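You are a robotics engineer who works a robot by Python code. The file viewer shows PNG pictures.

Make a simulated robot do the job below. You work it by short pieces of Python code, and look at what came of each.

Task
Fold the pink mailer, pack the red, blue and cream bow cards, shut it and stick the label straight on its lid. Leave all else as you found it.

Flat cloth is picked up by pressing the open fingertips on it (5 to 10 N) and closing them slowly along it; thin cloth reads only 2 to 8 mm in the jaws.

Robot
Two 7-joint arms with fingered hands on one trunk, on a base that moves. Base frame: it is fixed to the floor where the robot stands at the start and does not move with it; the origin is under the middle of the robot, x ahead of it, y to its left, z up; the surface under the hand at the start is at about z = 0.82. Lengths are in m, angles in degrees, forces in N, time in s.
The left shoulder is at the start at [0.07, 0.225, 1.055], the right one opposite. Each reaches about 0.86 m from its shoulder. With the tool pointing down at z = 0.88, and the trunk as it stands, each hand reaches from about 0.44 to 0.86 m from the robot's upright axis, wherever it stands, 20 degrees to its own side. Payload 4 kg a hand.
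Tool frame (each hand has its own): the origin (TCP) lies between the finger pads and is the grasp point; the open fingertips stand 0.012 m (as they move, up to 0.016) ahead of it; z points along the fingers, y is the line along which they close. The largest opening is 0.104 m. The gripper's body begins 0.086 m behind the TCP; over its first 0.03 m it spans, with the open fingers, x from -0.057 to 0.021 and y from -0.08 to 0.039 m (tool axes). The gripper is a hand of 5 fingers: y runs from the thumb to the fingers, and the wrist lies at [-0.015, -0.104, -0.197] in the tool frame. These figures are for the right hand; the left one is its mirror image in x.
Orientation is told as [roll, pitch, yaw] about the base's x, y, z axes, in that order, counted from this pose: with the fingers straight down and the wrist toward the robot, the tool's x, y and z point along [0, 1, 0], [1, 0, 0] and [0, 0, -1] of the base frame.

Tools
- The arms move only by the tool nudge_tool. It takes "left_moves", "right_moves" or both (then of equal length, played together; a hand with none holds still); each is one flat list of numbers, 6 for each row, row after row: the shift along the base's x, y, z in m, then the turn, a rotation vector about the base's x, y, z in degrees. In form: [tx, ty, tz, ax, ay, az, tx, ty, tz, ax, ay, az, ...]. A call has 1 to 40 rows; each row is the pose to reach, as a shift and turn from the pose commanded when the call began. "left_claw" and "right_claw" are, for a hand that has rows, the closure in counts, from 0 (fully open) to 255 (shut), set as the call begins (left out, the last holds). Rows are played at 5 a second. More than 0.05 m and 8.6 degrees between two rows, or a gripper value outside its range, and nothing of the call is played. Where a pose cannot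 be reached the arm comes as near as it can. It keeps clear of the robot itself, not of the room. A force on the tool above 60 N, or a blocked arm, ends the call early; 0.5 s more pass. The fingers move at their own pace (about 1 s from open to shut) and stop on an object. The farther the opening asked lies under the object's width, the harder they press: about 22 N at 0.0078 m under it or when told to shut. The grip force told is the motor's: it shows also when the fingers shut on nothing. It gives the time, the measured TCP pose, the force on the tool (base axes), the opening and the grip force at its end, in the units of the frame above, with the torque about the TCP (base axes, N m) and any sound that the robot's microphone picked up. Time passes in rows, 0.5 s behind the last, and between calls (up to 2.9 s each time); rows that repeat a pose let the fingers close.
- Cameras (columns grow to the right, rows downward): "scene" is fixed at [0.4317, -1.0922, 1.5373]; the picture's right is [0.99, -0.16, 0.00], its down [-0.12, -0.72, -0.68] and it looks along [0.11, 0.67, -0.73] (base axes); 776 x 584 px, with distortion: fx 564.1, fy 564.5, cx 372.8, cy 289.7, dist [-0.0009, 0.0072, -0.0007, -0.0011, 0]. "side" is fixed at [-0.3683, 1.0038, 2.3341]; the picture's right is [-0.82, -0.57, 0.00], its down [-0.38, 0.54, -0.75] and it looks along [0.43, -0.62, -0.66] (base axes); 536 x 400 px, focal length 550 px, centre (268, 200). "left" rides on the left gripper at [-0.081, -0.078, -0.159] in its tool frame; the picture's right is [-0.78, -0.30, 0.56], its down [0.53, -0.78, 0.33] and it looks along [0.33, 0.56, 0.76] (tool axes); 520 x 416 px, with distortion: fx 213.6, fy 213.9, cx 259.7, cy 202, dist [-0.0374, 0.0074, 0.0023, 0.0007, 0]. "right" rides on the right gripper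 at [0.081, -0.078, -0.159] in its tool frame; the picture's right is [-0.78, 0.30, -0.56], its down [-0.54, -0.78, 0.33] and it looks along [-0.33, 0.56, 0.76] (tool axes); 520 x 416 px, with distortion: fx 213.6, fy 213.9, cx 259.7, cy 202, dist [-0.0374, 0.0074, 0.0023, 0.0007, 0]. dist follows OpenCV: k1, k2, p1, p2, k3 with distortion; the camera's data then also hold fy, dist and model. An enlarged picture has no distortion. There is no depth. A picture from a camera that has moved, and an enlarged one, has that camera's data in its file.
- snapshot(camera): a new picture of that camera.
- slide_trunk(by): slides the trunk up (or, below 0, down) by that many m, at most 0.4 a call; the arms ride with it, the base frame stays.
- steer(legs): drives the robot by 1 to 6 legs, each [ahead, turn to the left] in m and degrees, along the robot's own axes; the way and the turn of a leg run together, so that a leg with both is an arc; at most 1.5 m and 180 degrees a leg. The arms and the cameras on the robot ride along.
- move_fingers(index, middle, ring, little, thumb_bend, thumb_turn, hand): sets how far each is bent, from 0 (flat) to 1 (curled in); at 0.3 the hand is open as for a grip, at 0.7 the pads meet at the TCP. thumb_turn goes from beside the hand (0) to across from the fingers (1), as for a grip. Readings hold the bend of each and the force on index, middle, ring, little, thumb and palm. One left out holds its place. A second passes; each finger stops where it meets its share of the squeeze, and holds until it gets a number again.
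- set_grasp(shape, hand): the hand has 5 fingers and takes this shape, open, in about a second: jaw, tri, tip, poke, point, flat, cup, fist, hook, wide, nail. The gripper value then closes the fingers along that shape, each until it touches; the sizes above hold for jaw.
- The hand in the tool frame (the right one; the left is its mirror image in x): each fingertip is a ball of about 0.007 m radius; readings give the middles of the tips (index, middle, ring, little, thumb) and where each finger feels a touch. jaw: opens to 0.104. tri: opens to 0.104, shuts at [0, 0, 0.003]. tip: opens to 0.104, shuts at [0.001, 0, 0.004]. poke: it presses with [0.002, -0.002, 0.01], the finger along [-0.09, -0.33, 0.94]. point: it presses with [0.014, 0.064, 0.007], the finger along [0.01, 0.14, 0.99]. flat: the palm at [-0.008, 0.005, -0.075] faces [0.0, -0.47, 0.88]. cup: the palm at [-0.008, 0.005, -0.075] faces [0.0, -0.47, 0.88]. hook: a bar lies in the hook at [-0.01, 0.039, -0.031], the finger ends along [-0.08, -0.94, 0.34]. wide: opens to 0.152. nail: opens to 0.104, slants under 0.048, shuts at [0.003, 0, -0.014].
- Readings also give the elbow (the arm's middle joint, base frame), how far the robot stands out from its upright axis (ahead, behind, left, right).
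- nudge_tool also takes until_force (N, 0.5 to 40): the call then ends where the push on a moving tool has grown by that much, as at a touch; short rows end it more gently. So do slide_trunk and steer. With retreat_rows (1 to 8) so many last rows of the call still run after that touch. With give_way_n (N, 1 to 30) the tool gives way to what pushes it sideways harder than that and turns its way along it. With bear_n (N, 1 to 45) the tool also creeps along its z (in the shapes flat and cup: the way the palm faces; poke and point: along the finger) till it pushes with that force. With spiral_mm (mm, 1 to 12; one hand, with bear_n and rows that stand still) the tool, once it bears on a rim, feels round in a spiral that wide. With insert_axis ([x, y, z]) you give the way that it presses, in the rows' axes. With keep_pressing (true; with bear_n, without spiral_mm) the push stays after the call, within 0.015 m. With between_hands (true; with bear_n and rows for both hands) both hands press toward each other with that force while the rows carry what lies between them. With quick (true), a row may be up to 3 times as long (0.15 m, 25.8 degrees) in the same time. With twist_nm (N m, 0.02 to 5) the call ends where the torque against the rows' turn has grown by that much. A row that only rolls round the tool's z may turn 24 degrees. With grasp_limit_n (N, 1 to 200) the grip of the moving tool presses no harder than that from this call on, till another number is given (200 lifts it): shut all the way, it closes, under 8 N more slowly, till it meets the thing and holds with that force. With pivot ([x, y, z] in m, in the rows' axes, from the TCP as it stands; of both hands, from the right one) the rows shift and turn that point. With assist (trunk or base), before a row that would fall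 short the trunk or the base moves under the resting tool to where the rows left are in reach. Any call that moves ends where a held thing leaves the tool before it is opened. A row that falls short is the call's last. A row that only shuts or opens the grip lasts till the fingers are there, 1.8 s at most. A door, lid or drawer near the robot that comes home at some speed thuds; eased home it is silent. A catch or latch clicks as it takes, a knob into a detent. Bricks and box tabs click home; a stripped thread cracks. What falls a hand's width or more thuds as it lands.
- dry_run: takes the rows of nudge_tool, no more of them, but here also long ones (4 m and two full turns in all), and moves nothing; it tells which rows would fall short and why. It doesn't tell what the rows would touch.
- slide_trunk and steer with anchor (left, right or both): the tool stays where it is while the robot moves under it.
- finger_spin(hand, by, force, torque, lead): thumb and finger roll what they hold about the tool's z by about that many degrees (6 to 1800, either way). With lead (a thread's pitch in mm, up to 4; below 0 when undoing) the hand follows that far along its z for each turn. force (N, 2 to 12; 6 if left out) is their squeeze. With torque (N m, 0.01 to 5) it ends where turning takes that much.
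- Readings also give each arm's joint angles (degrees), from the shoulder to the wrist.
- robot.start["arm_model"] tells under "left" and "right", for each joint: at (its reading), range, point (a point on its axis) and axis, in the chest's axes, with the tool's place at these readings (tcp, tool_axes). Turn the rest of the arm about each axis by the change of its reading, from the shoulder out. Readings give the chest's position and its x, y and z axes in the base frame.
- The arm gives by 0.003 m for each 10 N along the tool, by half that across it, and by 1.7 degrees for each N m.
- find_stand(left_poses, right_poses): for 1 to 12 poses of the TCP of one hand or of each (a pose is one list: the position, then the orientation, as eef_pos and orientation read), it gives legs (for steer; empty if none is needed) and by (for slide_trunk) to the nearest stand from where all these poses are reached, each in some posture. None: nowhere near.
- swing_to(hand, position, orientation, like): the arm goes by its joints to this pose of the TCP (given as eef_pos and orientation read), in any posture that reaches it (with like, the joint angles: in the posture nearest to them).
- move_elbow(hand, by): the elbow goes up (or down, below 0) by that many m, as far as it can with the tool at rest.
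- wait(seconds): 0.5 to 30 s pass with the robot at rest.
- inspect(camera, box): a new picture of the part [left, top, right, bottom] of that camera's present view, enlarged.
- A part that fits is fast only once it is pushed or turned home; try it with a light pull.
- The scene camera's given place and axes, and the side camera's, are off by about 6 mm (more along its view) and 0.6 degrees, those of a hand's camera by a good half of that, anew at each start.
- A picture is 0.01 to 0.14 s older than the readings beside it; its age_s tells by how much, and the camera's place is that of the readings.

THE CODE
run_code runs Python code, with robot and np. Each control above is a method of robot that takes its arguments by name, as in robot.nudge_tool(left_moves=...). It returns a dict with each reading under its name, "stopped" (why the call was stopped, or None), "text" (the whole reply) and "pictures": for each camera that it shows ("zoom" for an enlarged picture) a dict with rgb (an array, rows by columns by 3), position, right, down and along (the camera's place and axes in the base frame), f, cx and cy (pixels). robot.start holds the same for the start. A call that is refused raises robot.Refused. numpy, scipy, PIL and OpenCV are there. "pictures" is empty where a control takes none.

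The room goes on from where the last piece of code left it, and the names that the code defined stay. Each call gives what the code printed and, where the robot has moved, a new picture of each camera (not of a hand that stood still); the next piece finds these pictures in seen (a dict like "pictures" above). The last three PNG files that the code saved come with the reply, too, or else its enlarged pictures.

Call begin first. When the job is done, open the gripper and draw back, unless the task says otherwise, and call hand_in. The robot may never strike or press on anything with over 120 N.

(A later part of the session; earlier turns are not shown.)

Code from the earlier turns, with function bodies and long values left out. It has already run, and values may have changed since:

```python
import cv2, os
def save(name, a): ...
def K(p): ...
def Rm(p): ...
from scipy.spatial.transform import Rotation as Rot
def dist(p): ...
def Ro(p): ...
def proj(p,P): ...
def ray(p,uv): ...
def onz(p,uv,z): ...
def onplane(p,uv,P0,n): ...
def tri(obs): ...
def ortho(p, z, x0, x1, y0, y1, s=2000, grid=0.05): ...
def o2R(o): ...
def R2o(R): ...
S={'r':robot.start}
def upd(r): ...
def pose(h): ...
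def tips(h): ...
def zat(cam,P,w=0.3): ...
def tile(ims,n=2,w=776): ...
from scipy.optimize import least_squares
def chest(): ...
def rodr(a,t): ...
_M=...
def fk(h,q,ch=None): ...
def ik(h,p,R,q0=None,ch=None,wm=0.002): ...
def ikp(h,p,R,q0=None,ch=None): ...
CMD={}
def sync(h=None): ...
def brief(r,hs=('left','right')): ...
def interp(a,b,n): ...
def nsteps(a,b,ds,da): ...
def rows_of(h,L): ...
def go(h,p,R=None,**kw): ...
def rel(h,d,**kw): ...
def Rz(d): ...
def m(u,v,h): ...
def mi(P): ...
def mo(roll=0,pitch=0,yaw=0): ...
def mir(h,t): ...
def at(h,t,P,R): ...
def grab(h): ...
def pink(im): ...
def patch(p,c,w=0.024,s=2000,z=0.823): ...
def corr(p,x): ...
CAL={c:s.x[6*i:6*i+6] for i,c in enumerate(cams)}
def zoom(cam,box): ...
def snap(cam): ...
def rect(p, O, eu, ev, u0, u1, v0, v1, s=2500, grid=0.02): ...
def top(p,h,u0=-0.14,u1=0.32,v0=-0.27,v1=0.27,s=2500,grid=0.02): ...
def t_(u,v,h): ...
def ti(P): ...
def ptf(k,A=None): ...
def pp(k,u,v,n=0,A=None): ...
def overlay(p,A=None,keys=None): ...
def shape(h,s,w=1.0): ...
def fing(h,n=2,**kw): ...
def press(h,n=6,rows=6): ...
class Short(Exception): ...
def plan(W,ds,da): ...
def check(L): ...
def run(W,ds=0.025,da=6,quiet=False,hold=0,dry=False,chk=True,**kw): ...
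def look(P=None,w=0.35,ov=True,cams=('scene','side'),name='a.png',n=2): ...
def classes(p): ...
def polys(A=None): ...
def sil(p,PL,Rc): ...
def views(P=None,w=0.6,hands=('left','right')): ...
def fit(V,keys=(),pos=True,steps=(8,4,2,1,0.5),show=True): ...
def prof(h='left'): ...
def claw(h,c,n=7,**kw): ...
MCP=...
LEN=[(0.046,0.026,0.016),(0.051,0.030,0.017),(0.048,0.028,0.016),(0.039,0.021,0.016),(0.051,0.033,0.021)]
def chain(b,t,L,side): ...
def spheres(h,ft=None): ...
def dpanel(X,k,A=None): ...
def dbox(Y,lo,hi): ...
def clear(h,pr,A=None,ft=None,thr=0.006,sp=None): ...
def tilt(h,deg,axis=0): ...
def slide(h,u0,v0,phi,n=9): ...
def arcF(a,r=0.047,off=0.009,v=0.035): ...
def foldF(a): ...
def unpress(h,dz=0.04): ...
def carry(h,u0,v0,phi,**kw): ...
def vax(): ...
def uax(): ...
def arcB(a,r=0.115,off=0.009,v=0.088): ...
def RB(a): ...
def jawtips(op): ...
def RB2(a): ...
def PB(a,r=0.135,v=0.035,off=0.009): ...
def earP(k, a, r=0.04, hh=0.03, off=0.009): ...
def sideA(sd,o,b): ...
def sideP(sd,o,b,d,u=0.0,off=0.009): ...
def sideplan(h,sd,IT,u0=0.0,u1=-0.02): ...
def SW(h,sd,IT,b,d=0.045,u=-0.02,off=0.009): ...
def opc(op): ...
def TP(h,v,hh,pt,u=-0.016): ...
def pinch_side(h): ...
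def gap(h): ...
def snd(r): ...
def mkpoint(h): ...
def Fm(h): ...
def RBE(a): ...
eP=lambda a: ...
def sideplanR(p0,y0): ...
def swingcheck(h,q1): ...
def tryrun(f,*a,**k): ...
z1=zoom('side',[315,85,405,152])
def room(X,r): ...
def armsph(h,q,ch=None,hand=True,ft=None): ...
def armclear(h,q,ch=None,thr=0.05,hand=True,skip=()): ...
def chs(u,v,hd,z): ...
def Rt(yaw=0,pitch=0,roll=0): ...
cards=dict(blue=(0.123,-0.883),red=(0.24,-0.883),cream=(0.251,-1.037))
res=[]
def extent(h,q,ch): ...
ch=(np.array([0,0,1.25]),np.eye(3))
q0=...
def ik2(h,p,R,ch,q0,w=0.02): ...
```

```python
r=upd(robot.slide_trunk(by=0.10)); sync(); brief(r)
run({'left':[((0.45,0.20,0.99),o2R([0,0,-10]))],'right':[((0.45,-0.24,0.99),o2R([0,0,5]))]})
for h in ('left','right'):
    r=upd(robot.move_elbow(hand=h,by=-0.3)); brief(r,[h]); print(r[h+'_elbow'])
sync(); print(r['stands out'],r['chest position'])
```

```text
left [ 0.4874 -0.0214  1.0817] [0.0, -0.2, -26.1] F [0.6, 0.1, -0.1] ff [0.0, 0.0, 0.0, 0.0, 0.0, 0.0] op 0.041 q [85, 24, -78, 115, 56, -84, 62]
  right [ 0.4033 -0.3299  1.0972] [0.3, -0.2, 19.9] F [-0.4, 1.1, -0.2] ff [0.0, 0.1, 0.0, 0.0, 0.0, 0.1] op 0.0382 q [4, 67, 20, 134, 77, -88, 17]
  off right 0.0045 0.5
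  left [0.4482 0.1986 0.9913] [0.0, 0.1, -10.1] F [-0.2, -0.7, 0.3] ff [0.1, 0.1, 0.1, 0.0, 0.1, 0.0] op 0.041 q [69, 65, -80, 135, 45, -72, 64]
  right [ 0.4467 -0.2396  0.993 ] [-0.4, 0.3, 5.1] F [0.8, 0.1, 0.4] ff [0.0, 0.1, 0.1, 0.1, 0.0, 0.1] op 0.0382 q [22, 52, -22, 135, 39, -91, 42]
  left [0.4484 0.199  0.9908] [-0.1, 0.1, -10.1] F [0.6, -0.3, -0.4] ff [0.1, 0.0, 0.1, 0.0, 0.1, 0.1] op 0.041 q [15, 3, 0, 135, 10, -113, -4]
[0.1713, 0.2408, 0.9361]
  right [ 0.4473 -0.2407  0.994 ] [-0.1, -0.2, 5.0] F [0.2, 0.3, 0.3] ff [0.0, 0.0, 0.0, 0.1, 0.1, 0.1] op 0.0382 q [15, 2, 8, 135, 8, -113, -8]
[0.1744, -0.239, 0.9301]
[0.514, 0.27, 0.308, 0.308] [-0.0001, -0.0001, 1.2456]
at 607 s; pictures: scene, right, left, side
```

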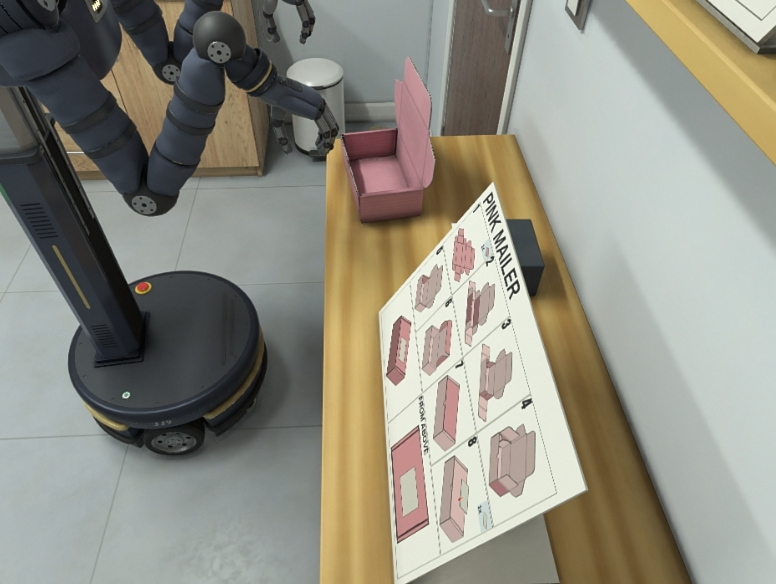

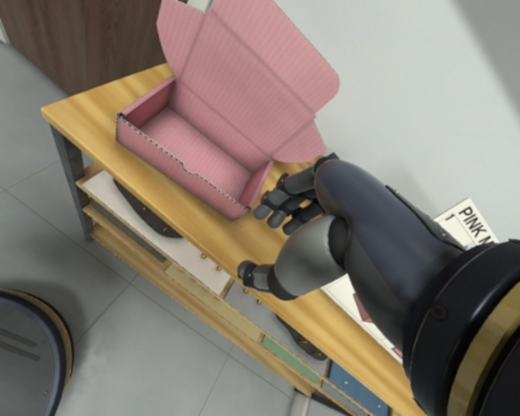

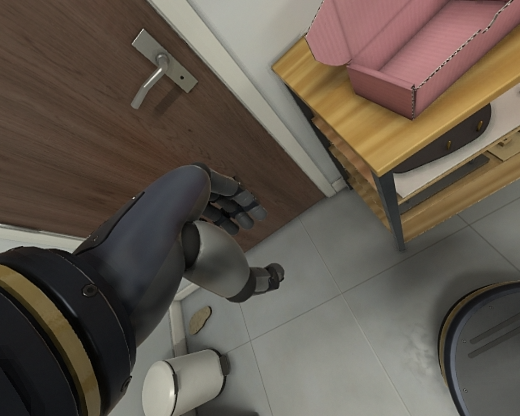

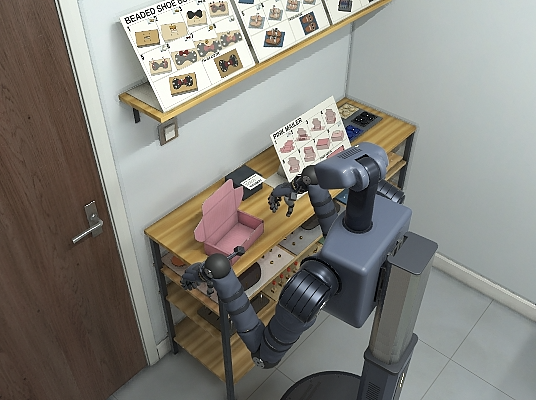

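```python
def wrap(a): return (a+180)%360-180
def base():
    x,y,h=S['r']['robot x, y, heading']; return np.array([x,y]),h
def steer(legs):
    r=upd(robot.steer(legs=[[float(a),float(b)] for a,b in legs])); sync()
    b,h=base(); print('base',b,h,'table',ti(np.r_[b,0.82])[:2].round(3),'stopped',r['stopped'])
    for l in r['text'].split('\n'):
        if any(w in l.lower() for w in ('sound','click','thud','bump','heard')): print('  >>',l)
    if r['stopped']: raise Short('steer stopped')
    return r
def drive(u,v,hd,back=False):
    b,h=base(); T=t_(u,v,0)[:2]; d=T-b; a=np.degrees(np.arctan2(d[1],d[0])); L=np.linalg.norm(d)
    if back: a=wrap(a+180); L=-L
    steer([[0,wrap(a-h)]])
    b,h=base(); d=T-b; L=d@np.array([np.cos(np.radians(h)),np.sin(np.radians(h))])
    steer([[L,0]])
    b,h=base()
    if hd is not None: steer([[0,wrap(hd-h)]])
drive(-0.58,-0.52,-6.3)
print(S['r']['text'])
```

```text
base [-0.0031 -0.0005] -97.5 table [-0.59   0.104] stopped None
base [-0.0794 -0.6074] -97.8 table [-0.599 -0.508] stopped None
base [-0.0799 -0.6039] -5.2 table [-0.6   -0.504] stopped None
t: 619.7
left_eef_pos: [0.3822, -0.4448, 0.9928]
left_orientation: [-0.1, 0.0, -15.0]
left_wrist_force: [0.0, -0.6, 0.5]
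left_torque: [0.03, 0.04, -0.01]
left_opening: 0.041
left_grasp_force: 0.1
left_shape: jaw
left_bend: [0.53, 0.54, 0.53, 0.53, 0.55, 1.0]
left_finger forces: [0.1, 0.1, 0.0, 0.1, 0.1, 0.0]
left_fingertips: [[-0.0066, 0.0293, 0.0041], [0.0112, 0.0279, 0.004], [0.0273, 0.0288, 0.0003], [0.0418, 0.0312, -0.0121], [0.0, -0.0289, 0.003]]
left_joint angles: [15.0, 2.8, 0.5, 134.6, 9.6, -112.8, -3.6]
left_elbow: [0.1101, -0.3812, 0.9312]
right_eef_pos: [0.3438, -0.8821, 0.9925]
right_orientation: [-0.1, -0.1, 0.2]
right_wrist_force: [-0.1, -0.8, -0.1]
right_torque: [0.01, 0.03, 0.02]
right_opening: 0.0382
right_grasp_force: 0.0
right_shape: jaw
right_bend: [0.55, 0.55, 0.55, 0.55, 0.55, 1.0]
right_finger forces: [0.0, 0.1, 0.0, 0.0, 0.0, 0.0]
right_fingertips: [[0.0054, 0.0264, 0.0043], [-0.0112, 0.0273, 0.0024], [-0.0271, 0.0275, 0.0005], [-0.0419, 0.0291, -0.0121], [0.0002, -0.0284, 0.003]]
right_joint angles: [14.7, 2.0, 7.7, 135.0, 8.4, -113.1, -7.3]
right_elbow: [0.0702, -0.8593, 0.9325]
trunk travel left (down, up): [-0.741, 0.199]
robot x, y, heading: [-0.0799, -0.6039, -5.2]
stands out: [0.514, 0.27, 0.308, 0.308]
chest position: [-0.0824, -0.6052, 1.2453]
chest axes: [[0.9962, -0.0867, -0.0002], [0.0867, 0.9962, -0.0001], [0.0002, 0.0001, 1.0]]
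at 620 s; pictures: scene, right, left, side
```

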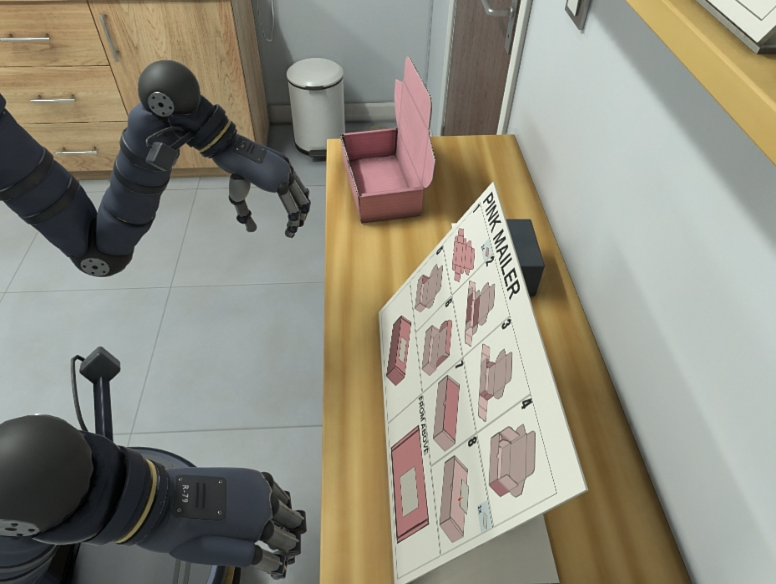

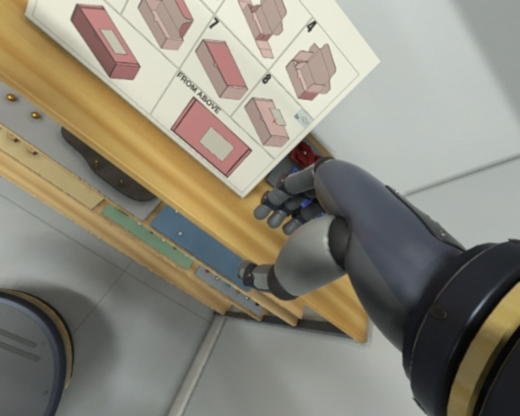

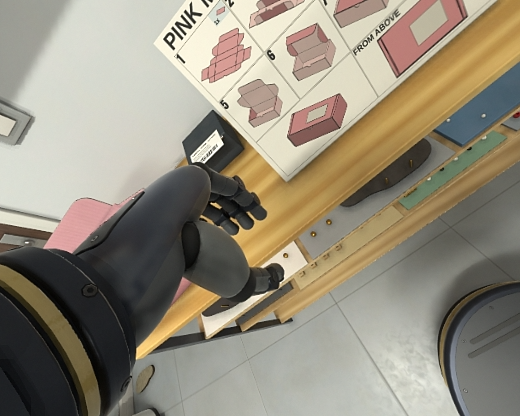

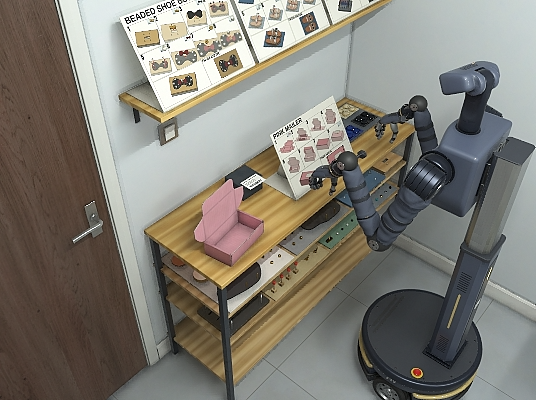

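```python
def mark(p,Ps,c=(0,255,0),r=3):
    im=p['rgb'].copy()
    for uv in proj(p,np.array(Ps)): cv2.circle(im,(int(round(uv[0])),int(round(uv[1]))),r,c,1)
    return im
ims=[]
for cam,h in (('scene','left'),('scene','right'),('side','left'),('side','right')):
    z=zat(cam,pose(h)[0],0.25); ims.append(mark(z,tips(h)))
save('a.png',tile(ims,2,640))
```

```text
at 620 s; pictures: a.png
```

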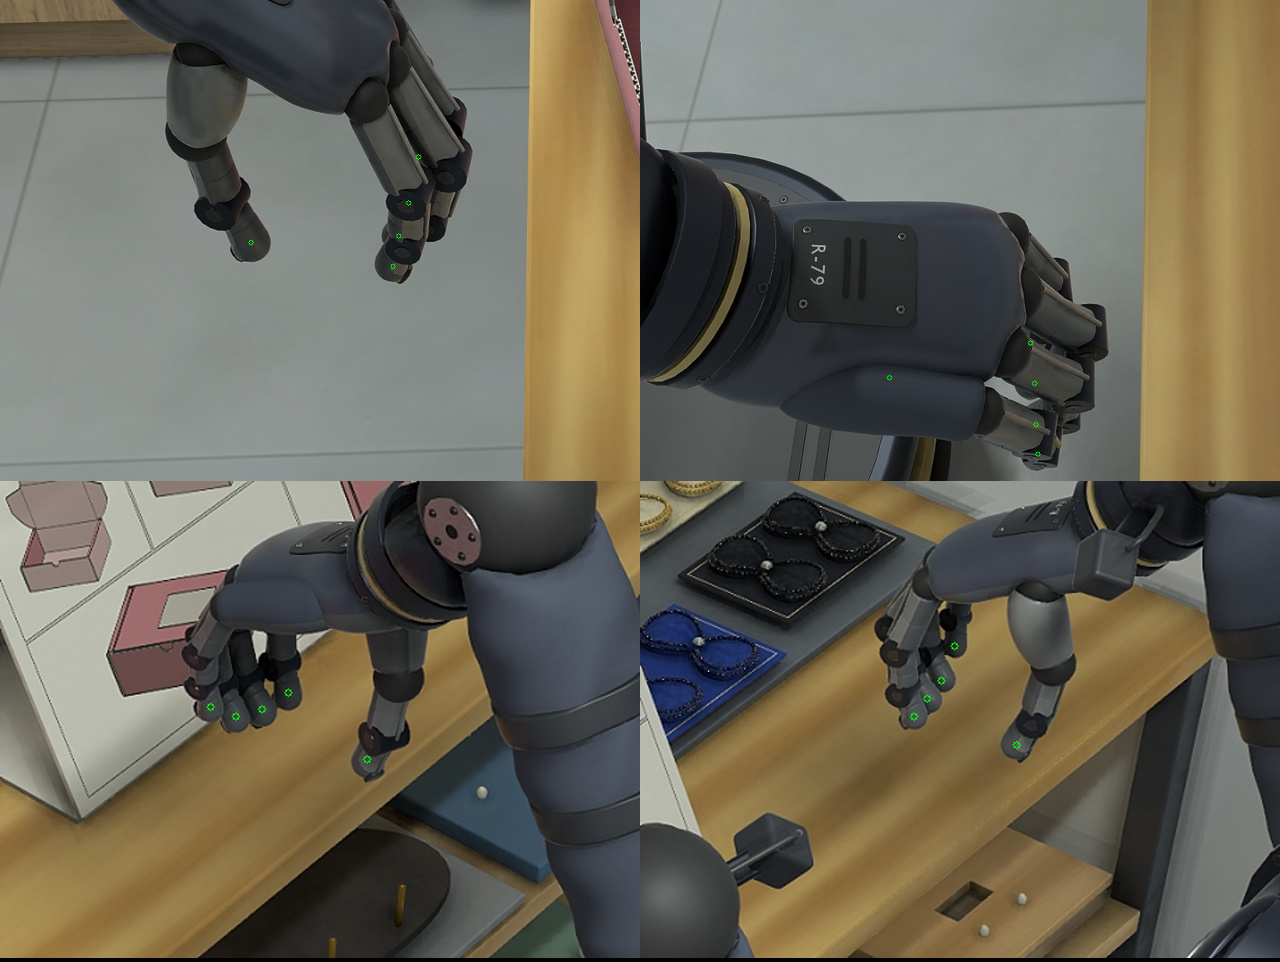

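```python
run({'left':[(CMD['left'][0]+Rz(-6.3)@np.array([-0.02,0.10,0.05]),o2R([0,0,10]))],'right':[(CMD['right'][0]+Rz(-6.3)@np.array([0.0,-0.08,0.03]),Rt(0))]})
print(S['r']['left_elbow'],S['r']['right_elbow'])
steer([[0.15,0]])
brief(S['r'])
for h in ('left','right'): print(armclear(h,S['r'][h+'_joint angles'],thr=0.12))
```

```text
left [ 0.376  -0.3438  1.0425] [0.1, 0.0, 10.2] F [0.6, -0.1, -0.5] ff [0.1, 0.1, 0.0, 0.1, 0.0, 0.0] op 0.041 q [20, 40, -2, 139, 31, -115, 41]
  right [ 0.3351 -0.9625  1.0219] [-0.2, -0.2, -6.4] F [0.5, -0.4, 0.0] ff [0.0, 0.0, 0.0, 0.1, 0.1, 0.0] op 0.0382 q [16, 23, 13, 133, 27, -113, 8]
[0.1286, -0.187, 1.0131] [0.0578, -0.9758, 0.9615]
base [ 0.0668 -0.6199] -5.2 table [-0.452 -0.504] stopped None
  left [ 0.5228 -0.3546  1.0421] [0.1, 0.1, 10.3] F [-0.6, -0.6, -0.4] ff [0.0, 0.0, 0.0, 0.0, 0.0, 0.0] op 0.041 q [20, 39, -2, 139, 31, -115, 41]
  right [ 0.4853 -0.9745  1.0228] [-0.2, 0.0, -6.1] F [0.6, -0.5, -0.6] ff [0.0, 0.0, 0.1, 0.1, 0.1, 0.0] op 0.0382 q [16, 23, 13, 133, 27, -113, 8]
{}
{'BOARD': ('ind2', 78)}
at 623 s; pictures: scene, right, left, side
```

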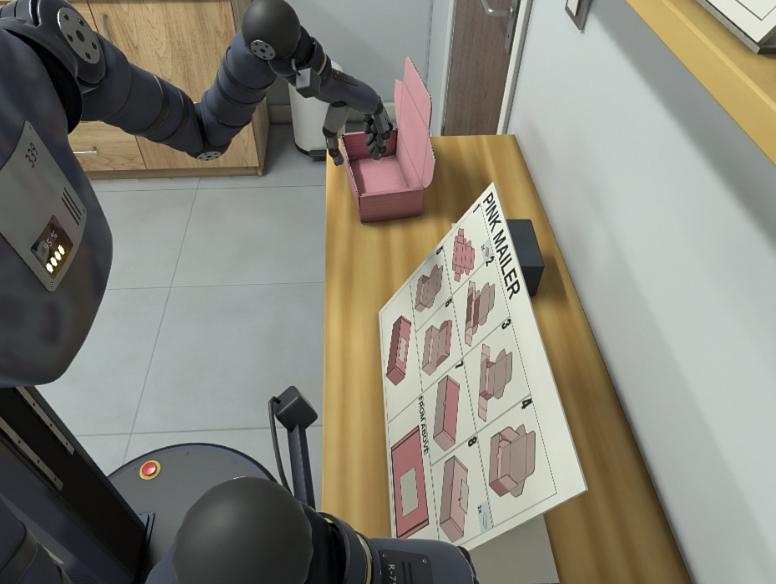

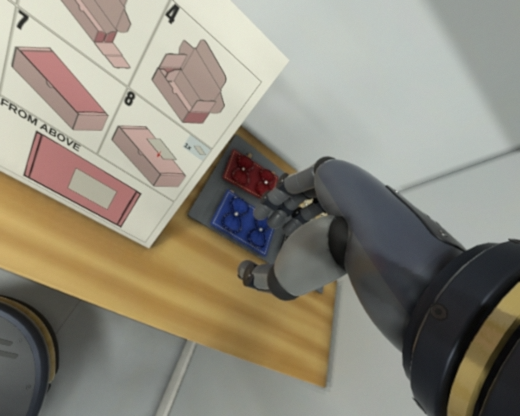

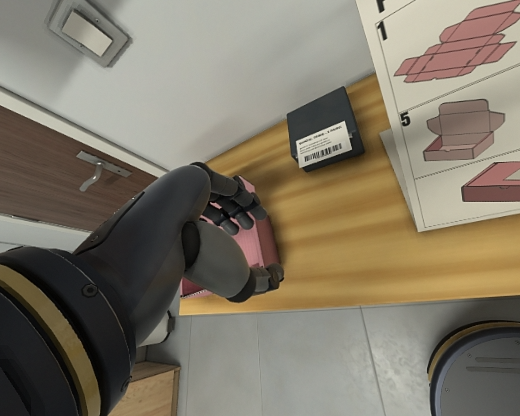

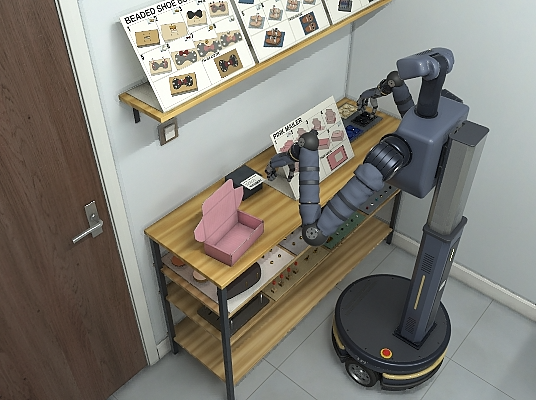

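```python
LB1=zoom('left',[275,80,385,178]); 
C1=zoom('right',[180,130,330,270])
def acl(h='right',thr=0.08,**k): 
    print('  clear',h,armclear(h,S['r'][h+'_joint angles'],thr=thr,**k),'elbow',ti(np.array(S['r'][h+'_elbow'])).round(3))
go('right',t_(0.10,-0.98,0.12),Rt(0)); acl()
C2=zat('right',t_(0.18,-0.90,0.01),0.3)
save('a.png',LB1['rgb']); save('b.png',C1['rgb']); save('c.png',C2['rgb'])
```

```text
right [ 0.5606 -1.154   0.9399] [-0.1, 0.0, -6.1] F [0.7, 0.8, 1.3] ff [0.0, 0.0, 0.0, 0.0, 0.0, 0.0] op 0.0382 q [17, 36, 18, 93, 39, -83, -11]
  clear right {} elbow [-0.279 -0.925  0.18 ]
at 625 s; pictures: scene, right, side, a.png, b.png, c.png
```

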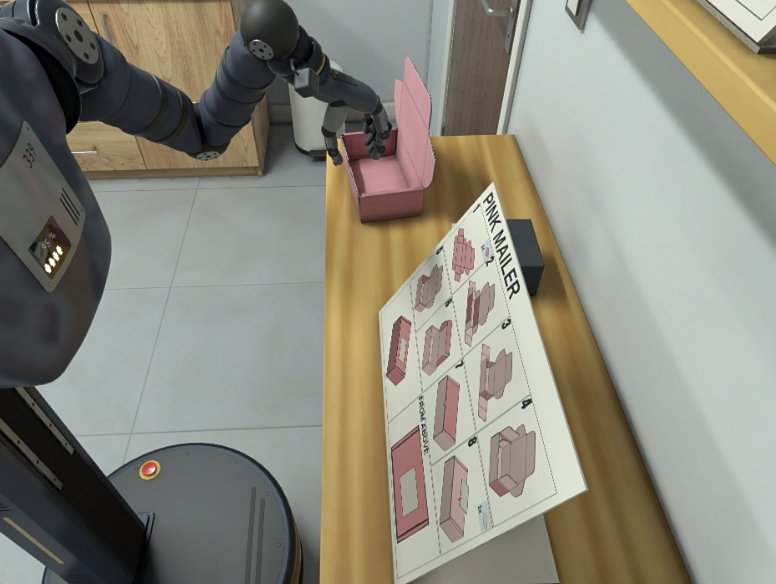

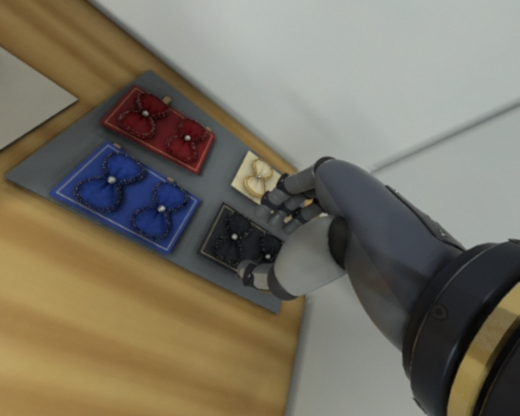

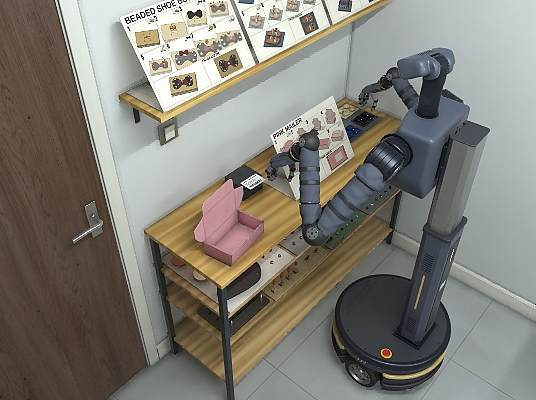

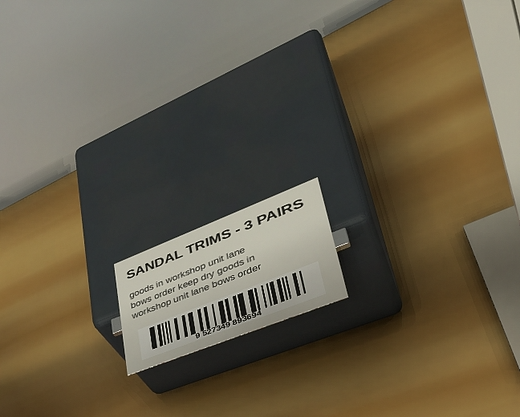

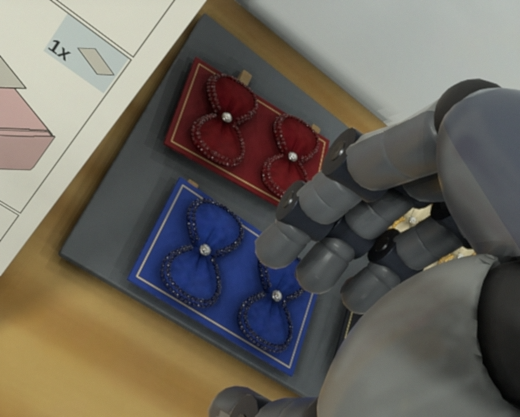

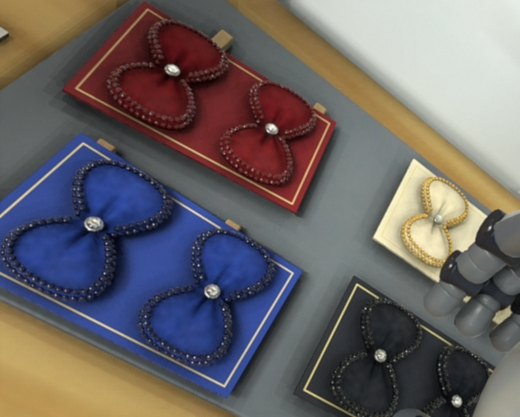

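```python
C2b=zat('right',t_(0.13,-0.88,0.01),0.2); C2r=zat('right',t_(0.23,-0.88,0.01),0.2)
go('right',t_(-0.03,-1.0,0.05),Rt(0,-20)); acl()
C3b=zat('right',t_(0.13,-0.88,0.01),0.2); C3r=zat('right',t_(0.23,-0.88,0.01),0.2)
save('a.png',tile([C2b['rgb'],C2r['rgb'],C3b['rgb'],C3r['rgb']],2,780))
```

```text
right [ 0.4338 -1.1574  0.8687] [0.0, -20.0, -6.5] F [-0.9, -0.1, 0.5] ff [0.1, 0.0, 0.1, 0.1, 0.0, 0.0] op 0.0382 q [-17, 20, 43, 108, 58, -57, -35]
  clear right {'TABLE': ('thumb2', 29)} elbow [-0.45  -0.853  0.129]
at 627 s; pictures: scene, right, side, a.png
```

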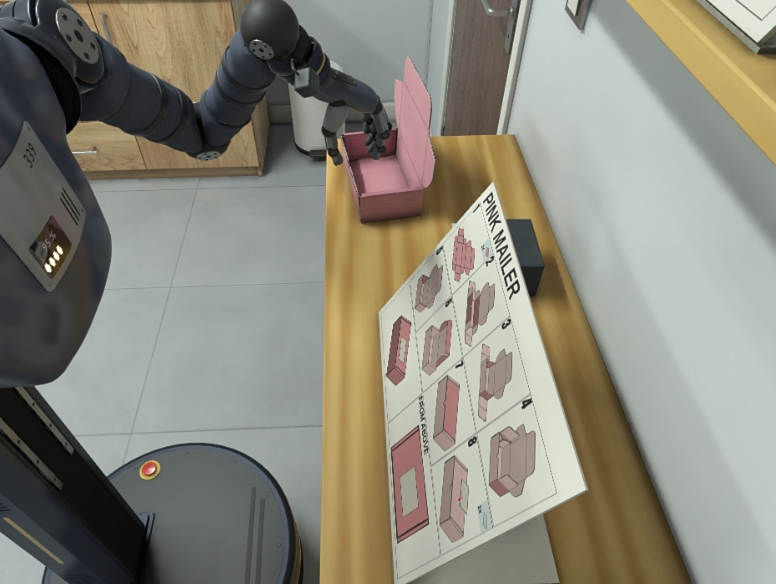

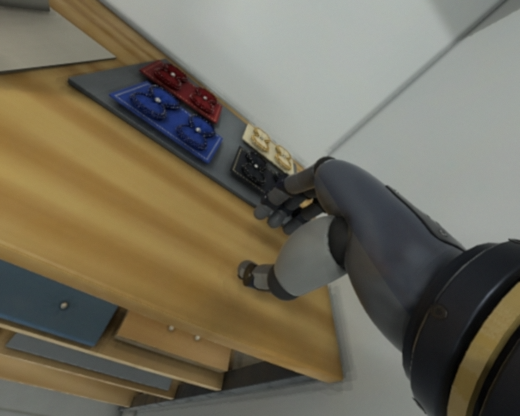

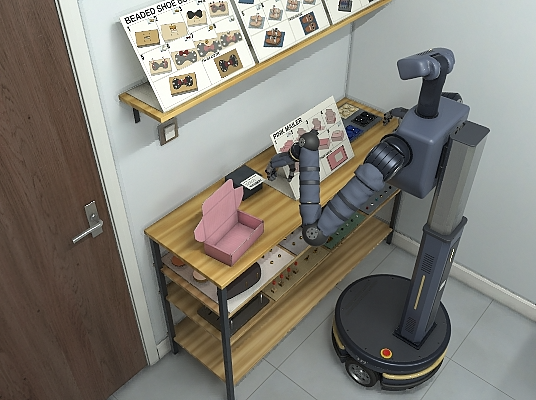

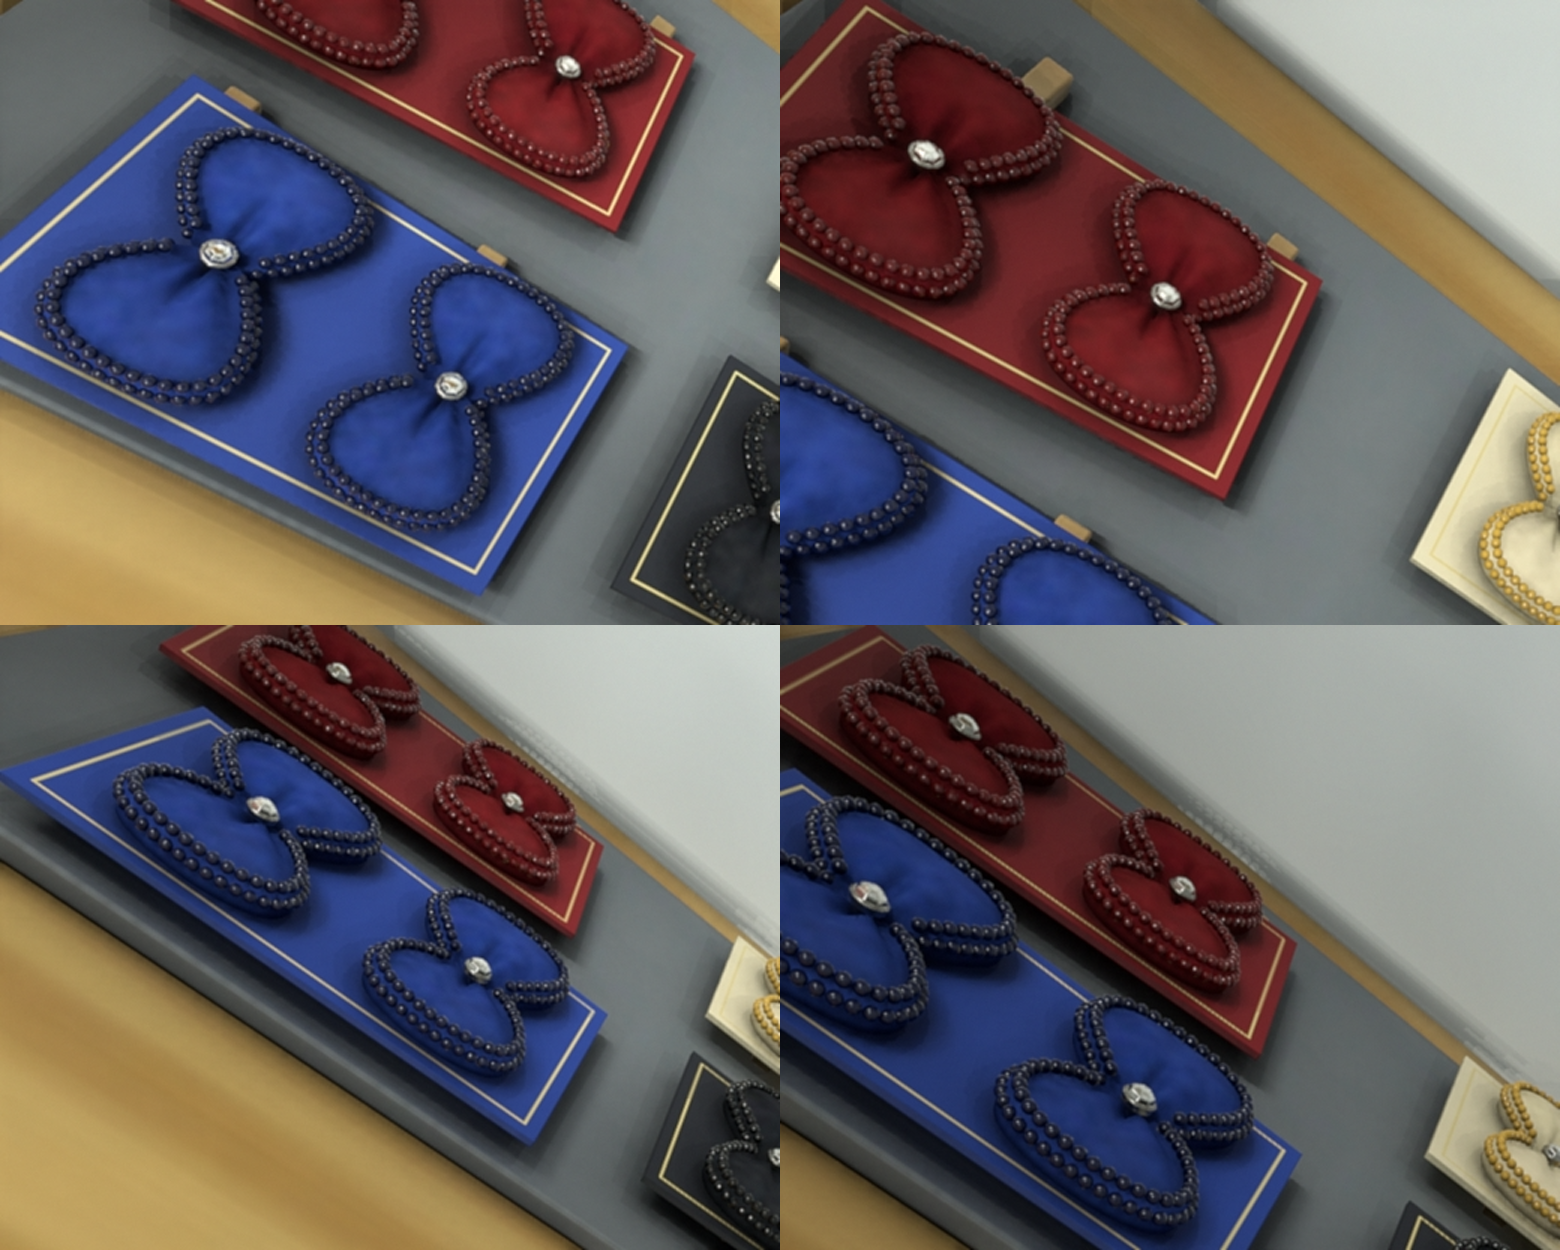

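```python
def q_(x,y,col,row): return ((x-780*col+0.5)/1.5-0.5,(y-624*row+0.5)/1.5-0.5)
obs={
'blue BL':[(C2b,q_(194,76,0,0)),(C3b,q_(204,707,0,1)),(C1,(181,178))],
'blue BR':[(C2b,q_(628,345,0,0)),(C3b,q_(607,1013,0,1)),(C3r,q_(1302,1153,1,1))],
'blue FR':[(C2b,q_(483,590,0,0)),(C3b,q_(531,1139,0,1)),(C1,(294,372))],
'blue FL':[(C3b,q_(1,773,0,1)),(C1,(128,279))],
'blue kL':[(C2b,q_(218,253,0,0)),(C3b,q_(262,808,0,1)),(C1,(206,250))],
'blue kR':[(C2b,q_(451,385,0,0)),(C3b,q_(478,969,0,1)),(C1,(277,296))],
'red FL':[(C2,(64,89)),(C3b,q_(160,645,0,1)),(C1,(165,140))],
'red BL':[(C2,(144,2)),(C3r,q_(878,627,1,1)),(C1,(196,58))],
'red FR':[(C2r,q_(1228,494,1,0)),(C3r,q_(1261,1052,1,1))],
'red BR':[(C2r,q_(1322,276,1,0)),(C3r,q_(1297,942,1,1))],
'red kL':[(C2r,q_(926,154,1,0)),(C3r,q_(964,725,1,1))],
'red kR':[(C2r,q_(1166,296,1,0)),(C3r,q_(1183,888,1,1))],
'cream FL':[(C2r,q_(1411,558,1,0)),(C3r,q_(1425,1155,1,1)),(z1,(180,202))],
'cream BL':[(C2r,q_(1509,369,1,0)),(C3r,q_(1465,1057,1,1))],
'black BL':[(C2b,q_(730,356,0,0)),(C3b,q_(693,1053,0,1)),(z1,(213,215))],
'black FL':[(C2b,q_(612,588,0,0)),(C3b,q_(643,1180,0,1)),(z1,(287,248))],
'mat FL':[(C1,(61,253)),(corr(seen['right'],CAL['right']),(68,79))],
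}
for k,o in obs.items():
    X,res=tri(o); print(k,(ti(X)*1000).round(1),res)
print(C2b['position'],C3b['position'])
```

```text
blue BL [ 153.6 -809.    19.4] [0.0001 0.0001 0.0001]
blue BR [ 154.2 -933.2   19.6] [0.0001 0.0002 0.0001]
blue FR [  76.2 -933.1   18.8] [0.0007 0.0007 0.001 ]
blue FL [  74.3 -808.6   18.5] [0.0003 0.0003]
blue kL [ 113.8 -841.9   26.9] [0.0001 0.0002 0.0001]
blue kR [ 114.1 -899.9   26.6] [0.0002 0.0001 0.0002]
red FL [ 171.6 -788.2   17.5] [0.0009 0.0002 0.0009]
red BL [ 248.2 -779.4   18.9] [0.0004 0.001  0.0006]
red FR [ 186.6 -912.8   19.4] [0.0003 0.0003]
red BR [ 265.9 -902.1   19.1] [0.0001 0.0001]
red kL [ 212.8 -816.9   27. ] [0.0002 0.0002]
red kR [ 220.1 -874.6   27.2] [0.0002 0.0002]
cream FL [ 204.2 -961.5   16.7] [0.0005 0.0008 0.001 ]
cream BL [ 282.8 -961.6   19.1] [0.0003 0.0003]
black BL [ 170.9 -961.8   17.7] [0.0004 0.0008 0.001 ]
black FL [  93.8 -962.    16.2] [0.0025 0.0004 0.0026]
mat FL [  72.2 -769.6    7. ] [0.0002 0.0002]
[ 0.4898 -1.067   1.0948] [ 0.3168 -1.0661  0.9872]
at 627 s; pictures: none, as the robot has not moved
```

```python
print(MCP,LEN)
for op in (0.080,0.086):
    C,r,N=spheres('right',jawtips(op))
    print('op',op)
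    for z0 in np.arange(0.004,-0.10,-0.01):
        k=np.abs(C[:,2]-z0)<r; rr=np.sqrt(r[k]**2-(C[k,2]-z0)**2)
        print('  z %.0f: y %.1f .. %.1f'%(z0*1000,(C[k,1]-rr).min()*1000,(C[k,1]+rr).max()*1000))
for k,(p,uv) in dict(b1=(C2b,q_(243,97,0,0)),b2=(C2b,q_(492,252,0,0)),r1=(C2r,q_(1050,72,1,0)),r2=(C2r,q_(1282,243,1,0))).items():
    print(k,(ti(onz(p,uv,0.82+0.0165))*1000).round(1))
shape('left','tri',0.5); claw('left',opc(0.080),8,grasp_limit_n=200)
go('left',CMD['left'][0],Rt(0))
print(S['r']['left_fingertips'],S['r']['left_opening'],S['r']['left_bend'])
z=zat('scene',pose('left')[0]+[0,0,0.03],0.22)
im=z['rgb'].copy(); p,R=pose('left'); C,r,N=spheres('left')
for X,rr,n in zip(p+C@R.T,r,N):
    if n[:3] in('ind','thu','mid'):
        uv=proj(z,X)[0]; d=(X-z['position'])@Ro(z)[2]; cv2.circle(im,(int(uv[0]),int(uv[1])),int(rr*z['f']/d),(0,255,0),1)
save('a.png',np.hstack([z['rgb'],im]))
```

```text
[[ 0.012  0.03  -0.081]
 [-0.01   0.033 -0.083]
 [-0.03   0.03  -0.081]
 [-0.048  0.021 -0.088]
 [ 0.008 -0.024 -0.1  ]] [(0.045, 0.026, 0.0155), (0.051, 0.03, 0.0165), (0.047, 0.026, 0.0155), (0.039, 0.021, 0.016), (0.051, 0.033, 0.021)]
op 0.08
  z 4: y -55.9 .. 56.3
  z -6: y -54.2 .. 63.4
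  z -16: y -52.5 .. 64.8
  z -26: y -50.9 .. 66.0
  z -36: y -49.4 .. 67.3
  z -46: y -47.8 .. 65.1
  z -56: y -46.2 .. 59.5
  z -66: y -44.6 .. 53.6
  z -76: y -43.0 .. 47.4
  z -86: y -41.4 .. 41.5
  z -96: y -39.8 .. 35.9
op 0.086
  z 4: y -58.9 .. 58.9
  z -6: y -57.0 .. 65.4
  z -16: y -55.1 .. 66.9
  z -26: y -53.1 .. 67.7
  z -36: y -51.3 .. 68.5
  z -46: y -49.4 .. 66.6
  z -56: y -47.5 .. 60.3
  z -66: y -45.6 .. 54.3
  z -76: y -43.7 .. 47.9
  z -86: y -41.8 .. 41.5
  z -96: y -39.9 .. 35.9
b1 [[ 157.6 -818.7   16.5]]
b2 [[ 158.  -888.4   16.5]]
r1 [[ 267.2 -818.3   16.5]]
r2 [[ 269.2 -888.2   16.5]]
  left [ 0.5213 -0.3562  1.0425] [0.1, -0.2, -6.3] F [0.1, 0.1, 0.9] ff [0.0, 0.0, 0.0, 0.0, 0.0, 0.0] op 0.081 q [16, 52, 0, 137, 49, -99, 35]
[[-0.008, 0.0473, 0.0034], [0.0086, 0.0468, 0.0047], [0.0245, -0.0068, -0.0553], [0.0362, -0.0077, -0.0612], [0.0003, -0.0487, 0.0029]] 0.081 [0.39, 0.4, 0.95, 0.96, 0.39, 0.99]
at 632 s; pictures: scene, left, side, a.png
```

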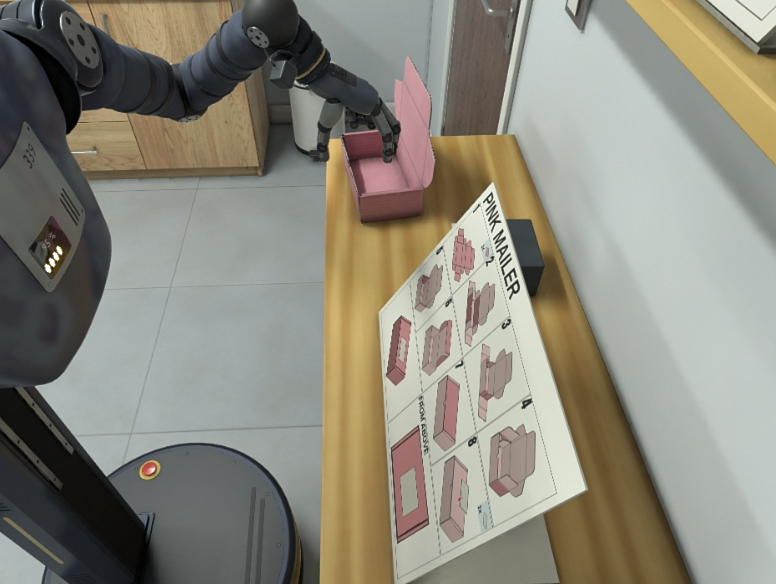

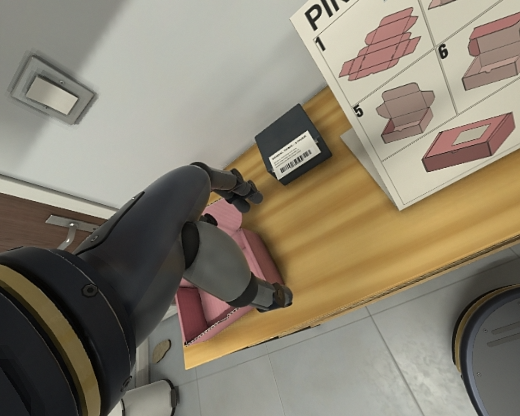

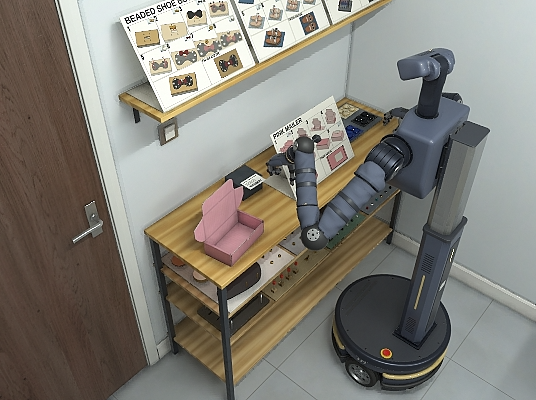

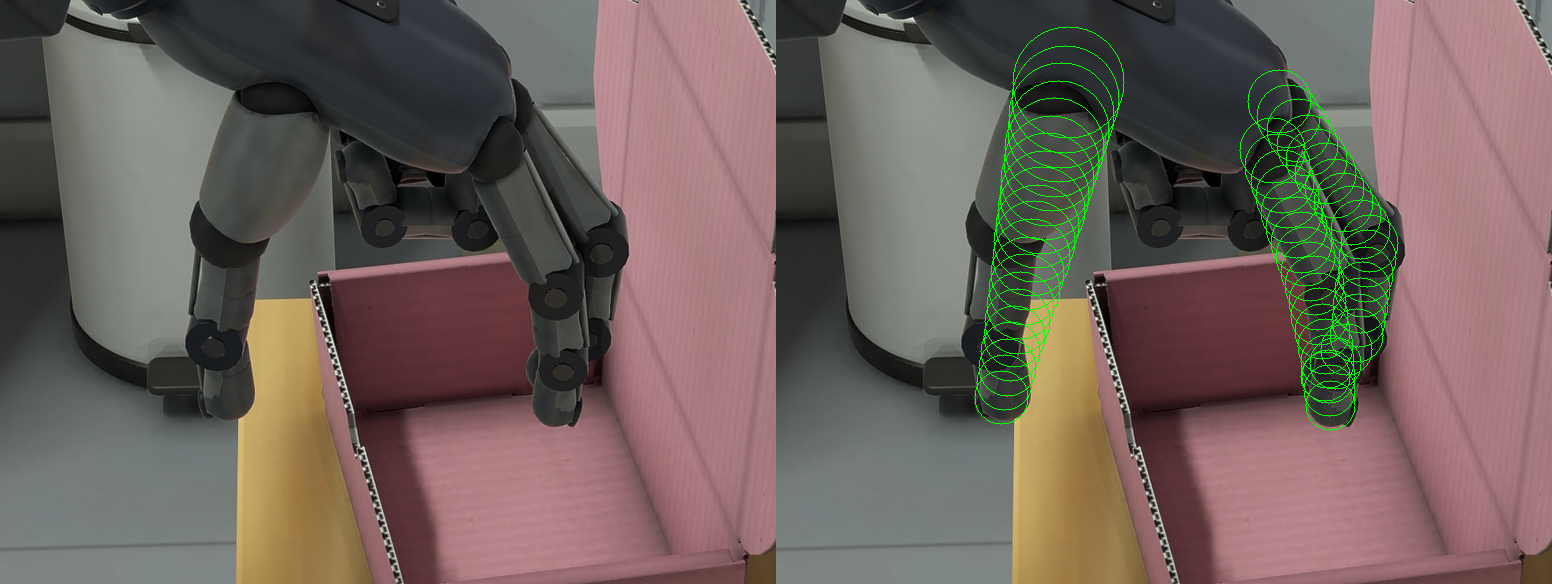

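```python
go('right',t_(0.0,-0.95,0.12),Rt(0),quiet=True)
shape('right','tri',0.5); claw('right',opc(0.089),8,grasp_limit_n=8)
r=upd(robot.slide_trunk(by=-0.04)); sync()
CARD=dict(red=(0.2173,-0.8457,7.3,-0.006),blue=(0.1143,-0.871,0.3,0.009),cream=(0.2435,-1.024,0.0,0.0))
def cp(n,h,du=0,dv=0):
    u,v,a,off=CARD[n]; d=Rz(a)@np.array([du,dv+off,0]); return t_(u+d[0],v+d[1],h),Rt(a)
run({'right':[(cp('red',0.075,-0.10,-0.05)),(cp('red',0.075,0,-0.03))]}); acl()
run({'right':[(cp('red',0.048))]}); acl()
print(S['r']['right_fingertips'],(ti(tips('right'))*1000).round(1))
def cardmark(z,n,h=0.019):
    u,v,a,off=CARD[n]; im=z['rgb'].copy()
    P=[t_(*(np.array([u,v,h])+Rz(a)@np.array([x,y,0]))) for x,y in ((.04,.0625),(.04,-.0625),(-.04,-.0625),(-.04,.0625))]
    cv2.polylines(im,[proj(z,np.array(P)).round().astype(np.int32)],True,(0,255,0),1)
    T=tips('right')[[0,1,4]].copy()
    for t in T:
        t2=t.copy(); t2[2]=0.82+h
        a_,b_=proj(z,np.array([t,t2])).round().astype(int); cv2.line(im,tuple(map(int,a_)),tuple(map(int,b_)),(255,255,0),1); cv2.circle(im,tuple(map(int,b_)),3,(255,255,0),1)
    return im
z=zat('right',cp('red',0.02)[0],0.19); save('a.png',tile([cardmark(z,'red')],1,900))
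```

```text
off right 0.0039 0.4
  right [ 0.699  -1.0687  0.8963] [-0.2, 0.3, 1.2] F [-0.2, -0.9, 0.5] ff [0.0, 0.1, 0.0, 0.0, 0.0, 0.1] op 0.0892 q [40, 28, -3, 71, 33, -76, -12]
  clear right {'TABLE': ('ind2', 63), 'BACK': ('mid0', 53), 'BOARD': ('cam', 36)} elbow [-0.17  -0.876  0.175]
  right [ 0.6927 -1.039   0.8674] [0.2, -0.6, 1.1] F [0.6, 0.3, 0.4] ff [0.1, 0.0, 0.0, 0.0, 0.0, 0.0] op 0.0892 q [35, 26, -4, 75, 31, -73, -9]
  clear right {'TABLE': ('thumb2', 35), 'BACK': ('mid0', 62), 'BOARD': ('cam', 9)} elbow [-0.185 -0.866  0.154]
[[0.0088, 0.0522, 0.004], [-0.009, 0.0504, 0.004], [-0.025, -0.0073, -0.056], [-0.0371, -0.0086, -0.062], [0.0001, -0.0515, 0.0036]] [[ 266.7 -836.6   44. ]
 [ 267.2 -854.5   43.9]
 [ 211.4 -878.1  103.2]
 [ 211.6 -890.3  109.2]
 [ 164.9 -858.6   43.3]]
at 642 s; pictures: scene, right, left, side, a.png
```

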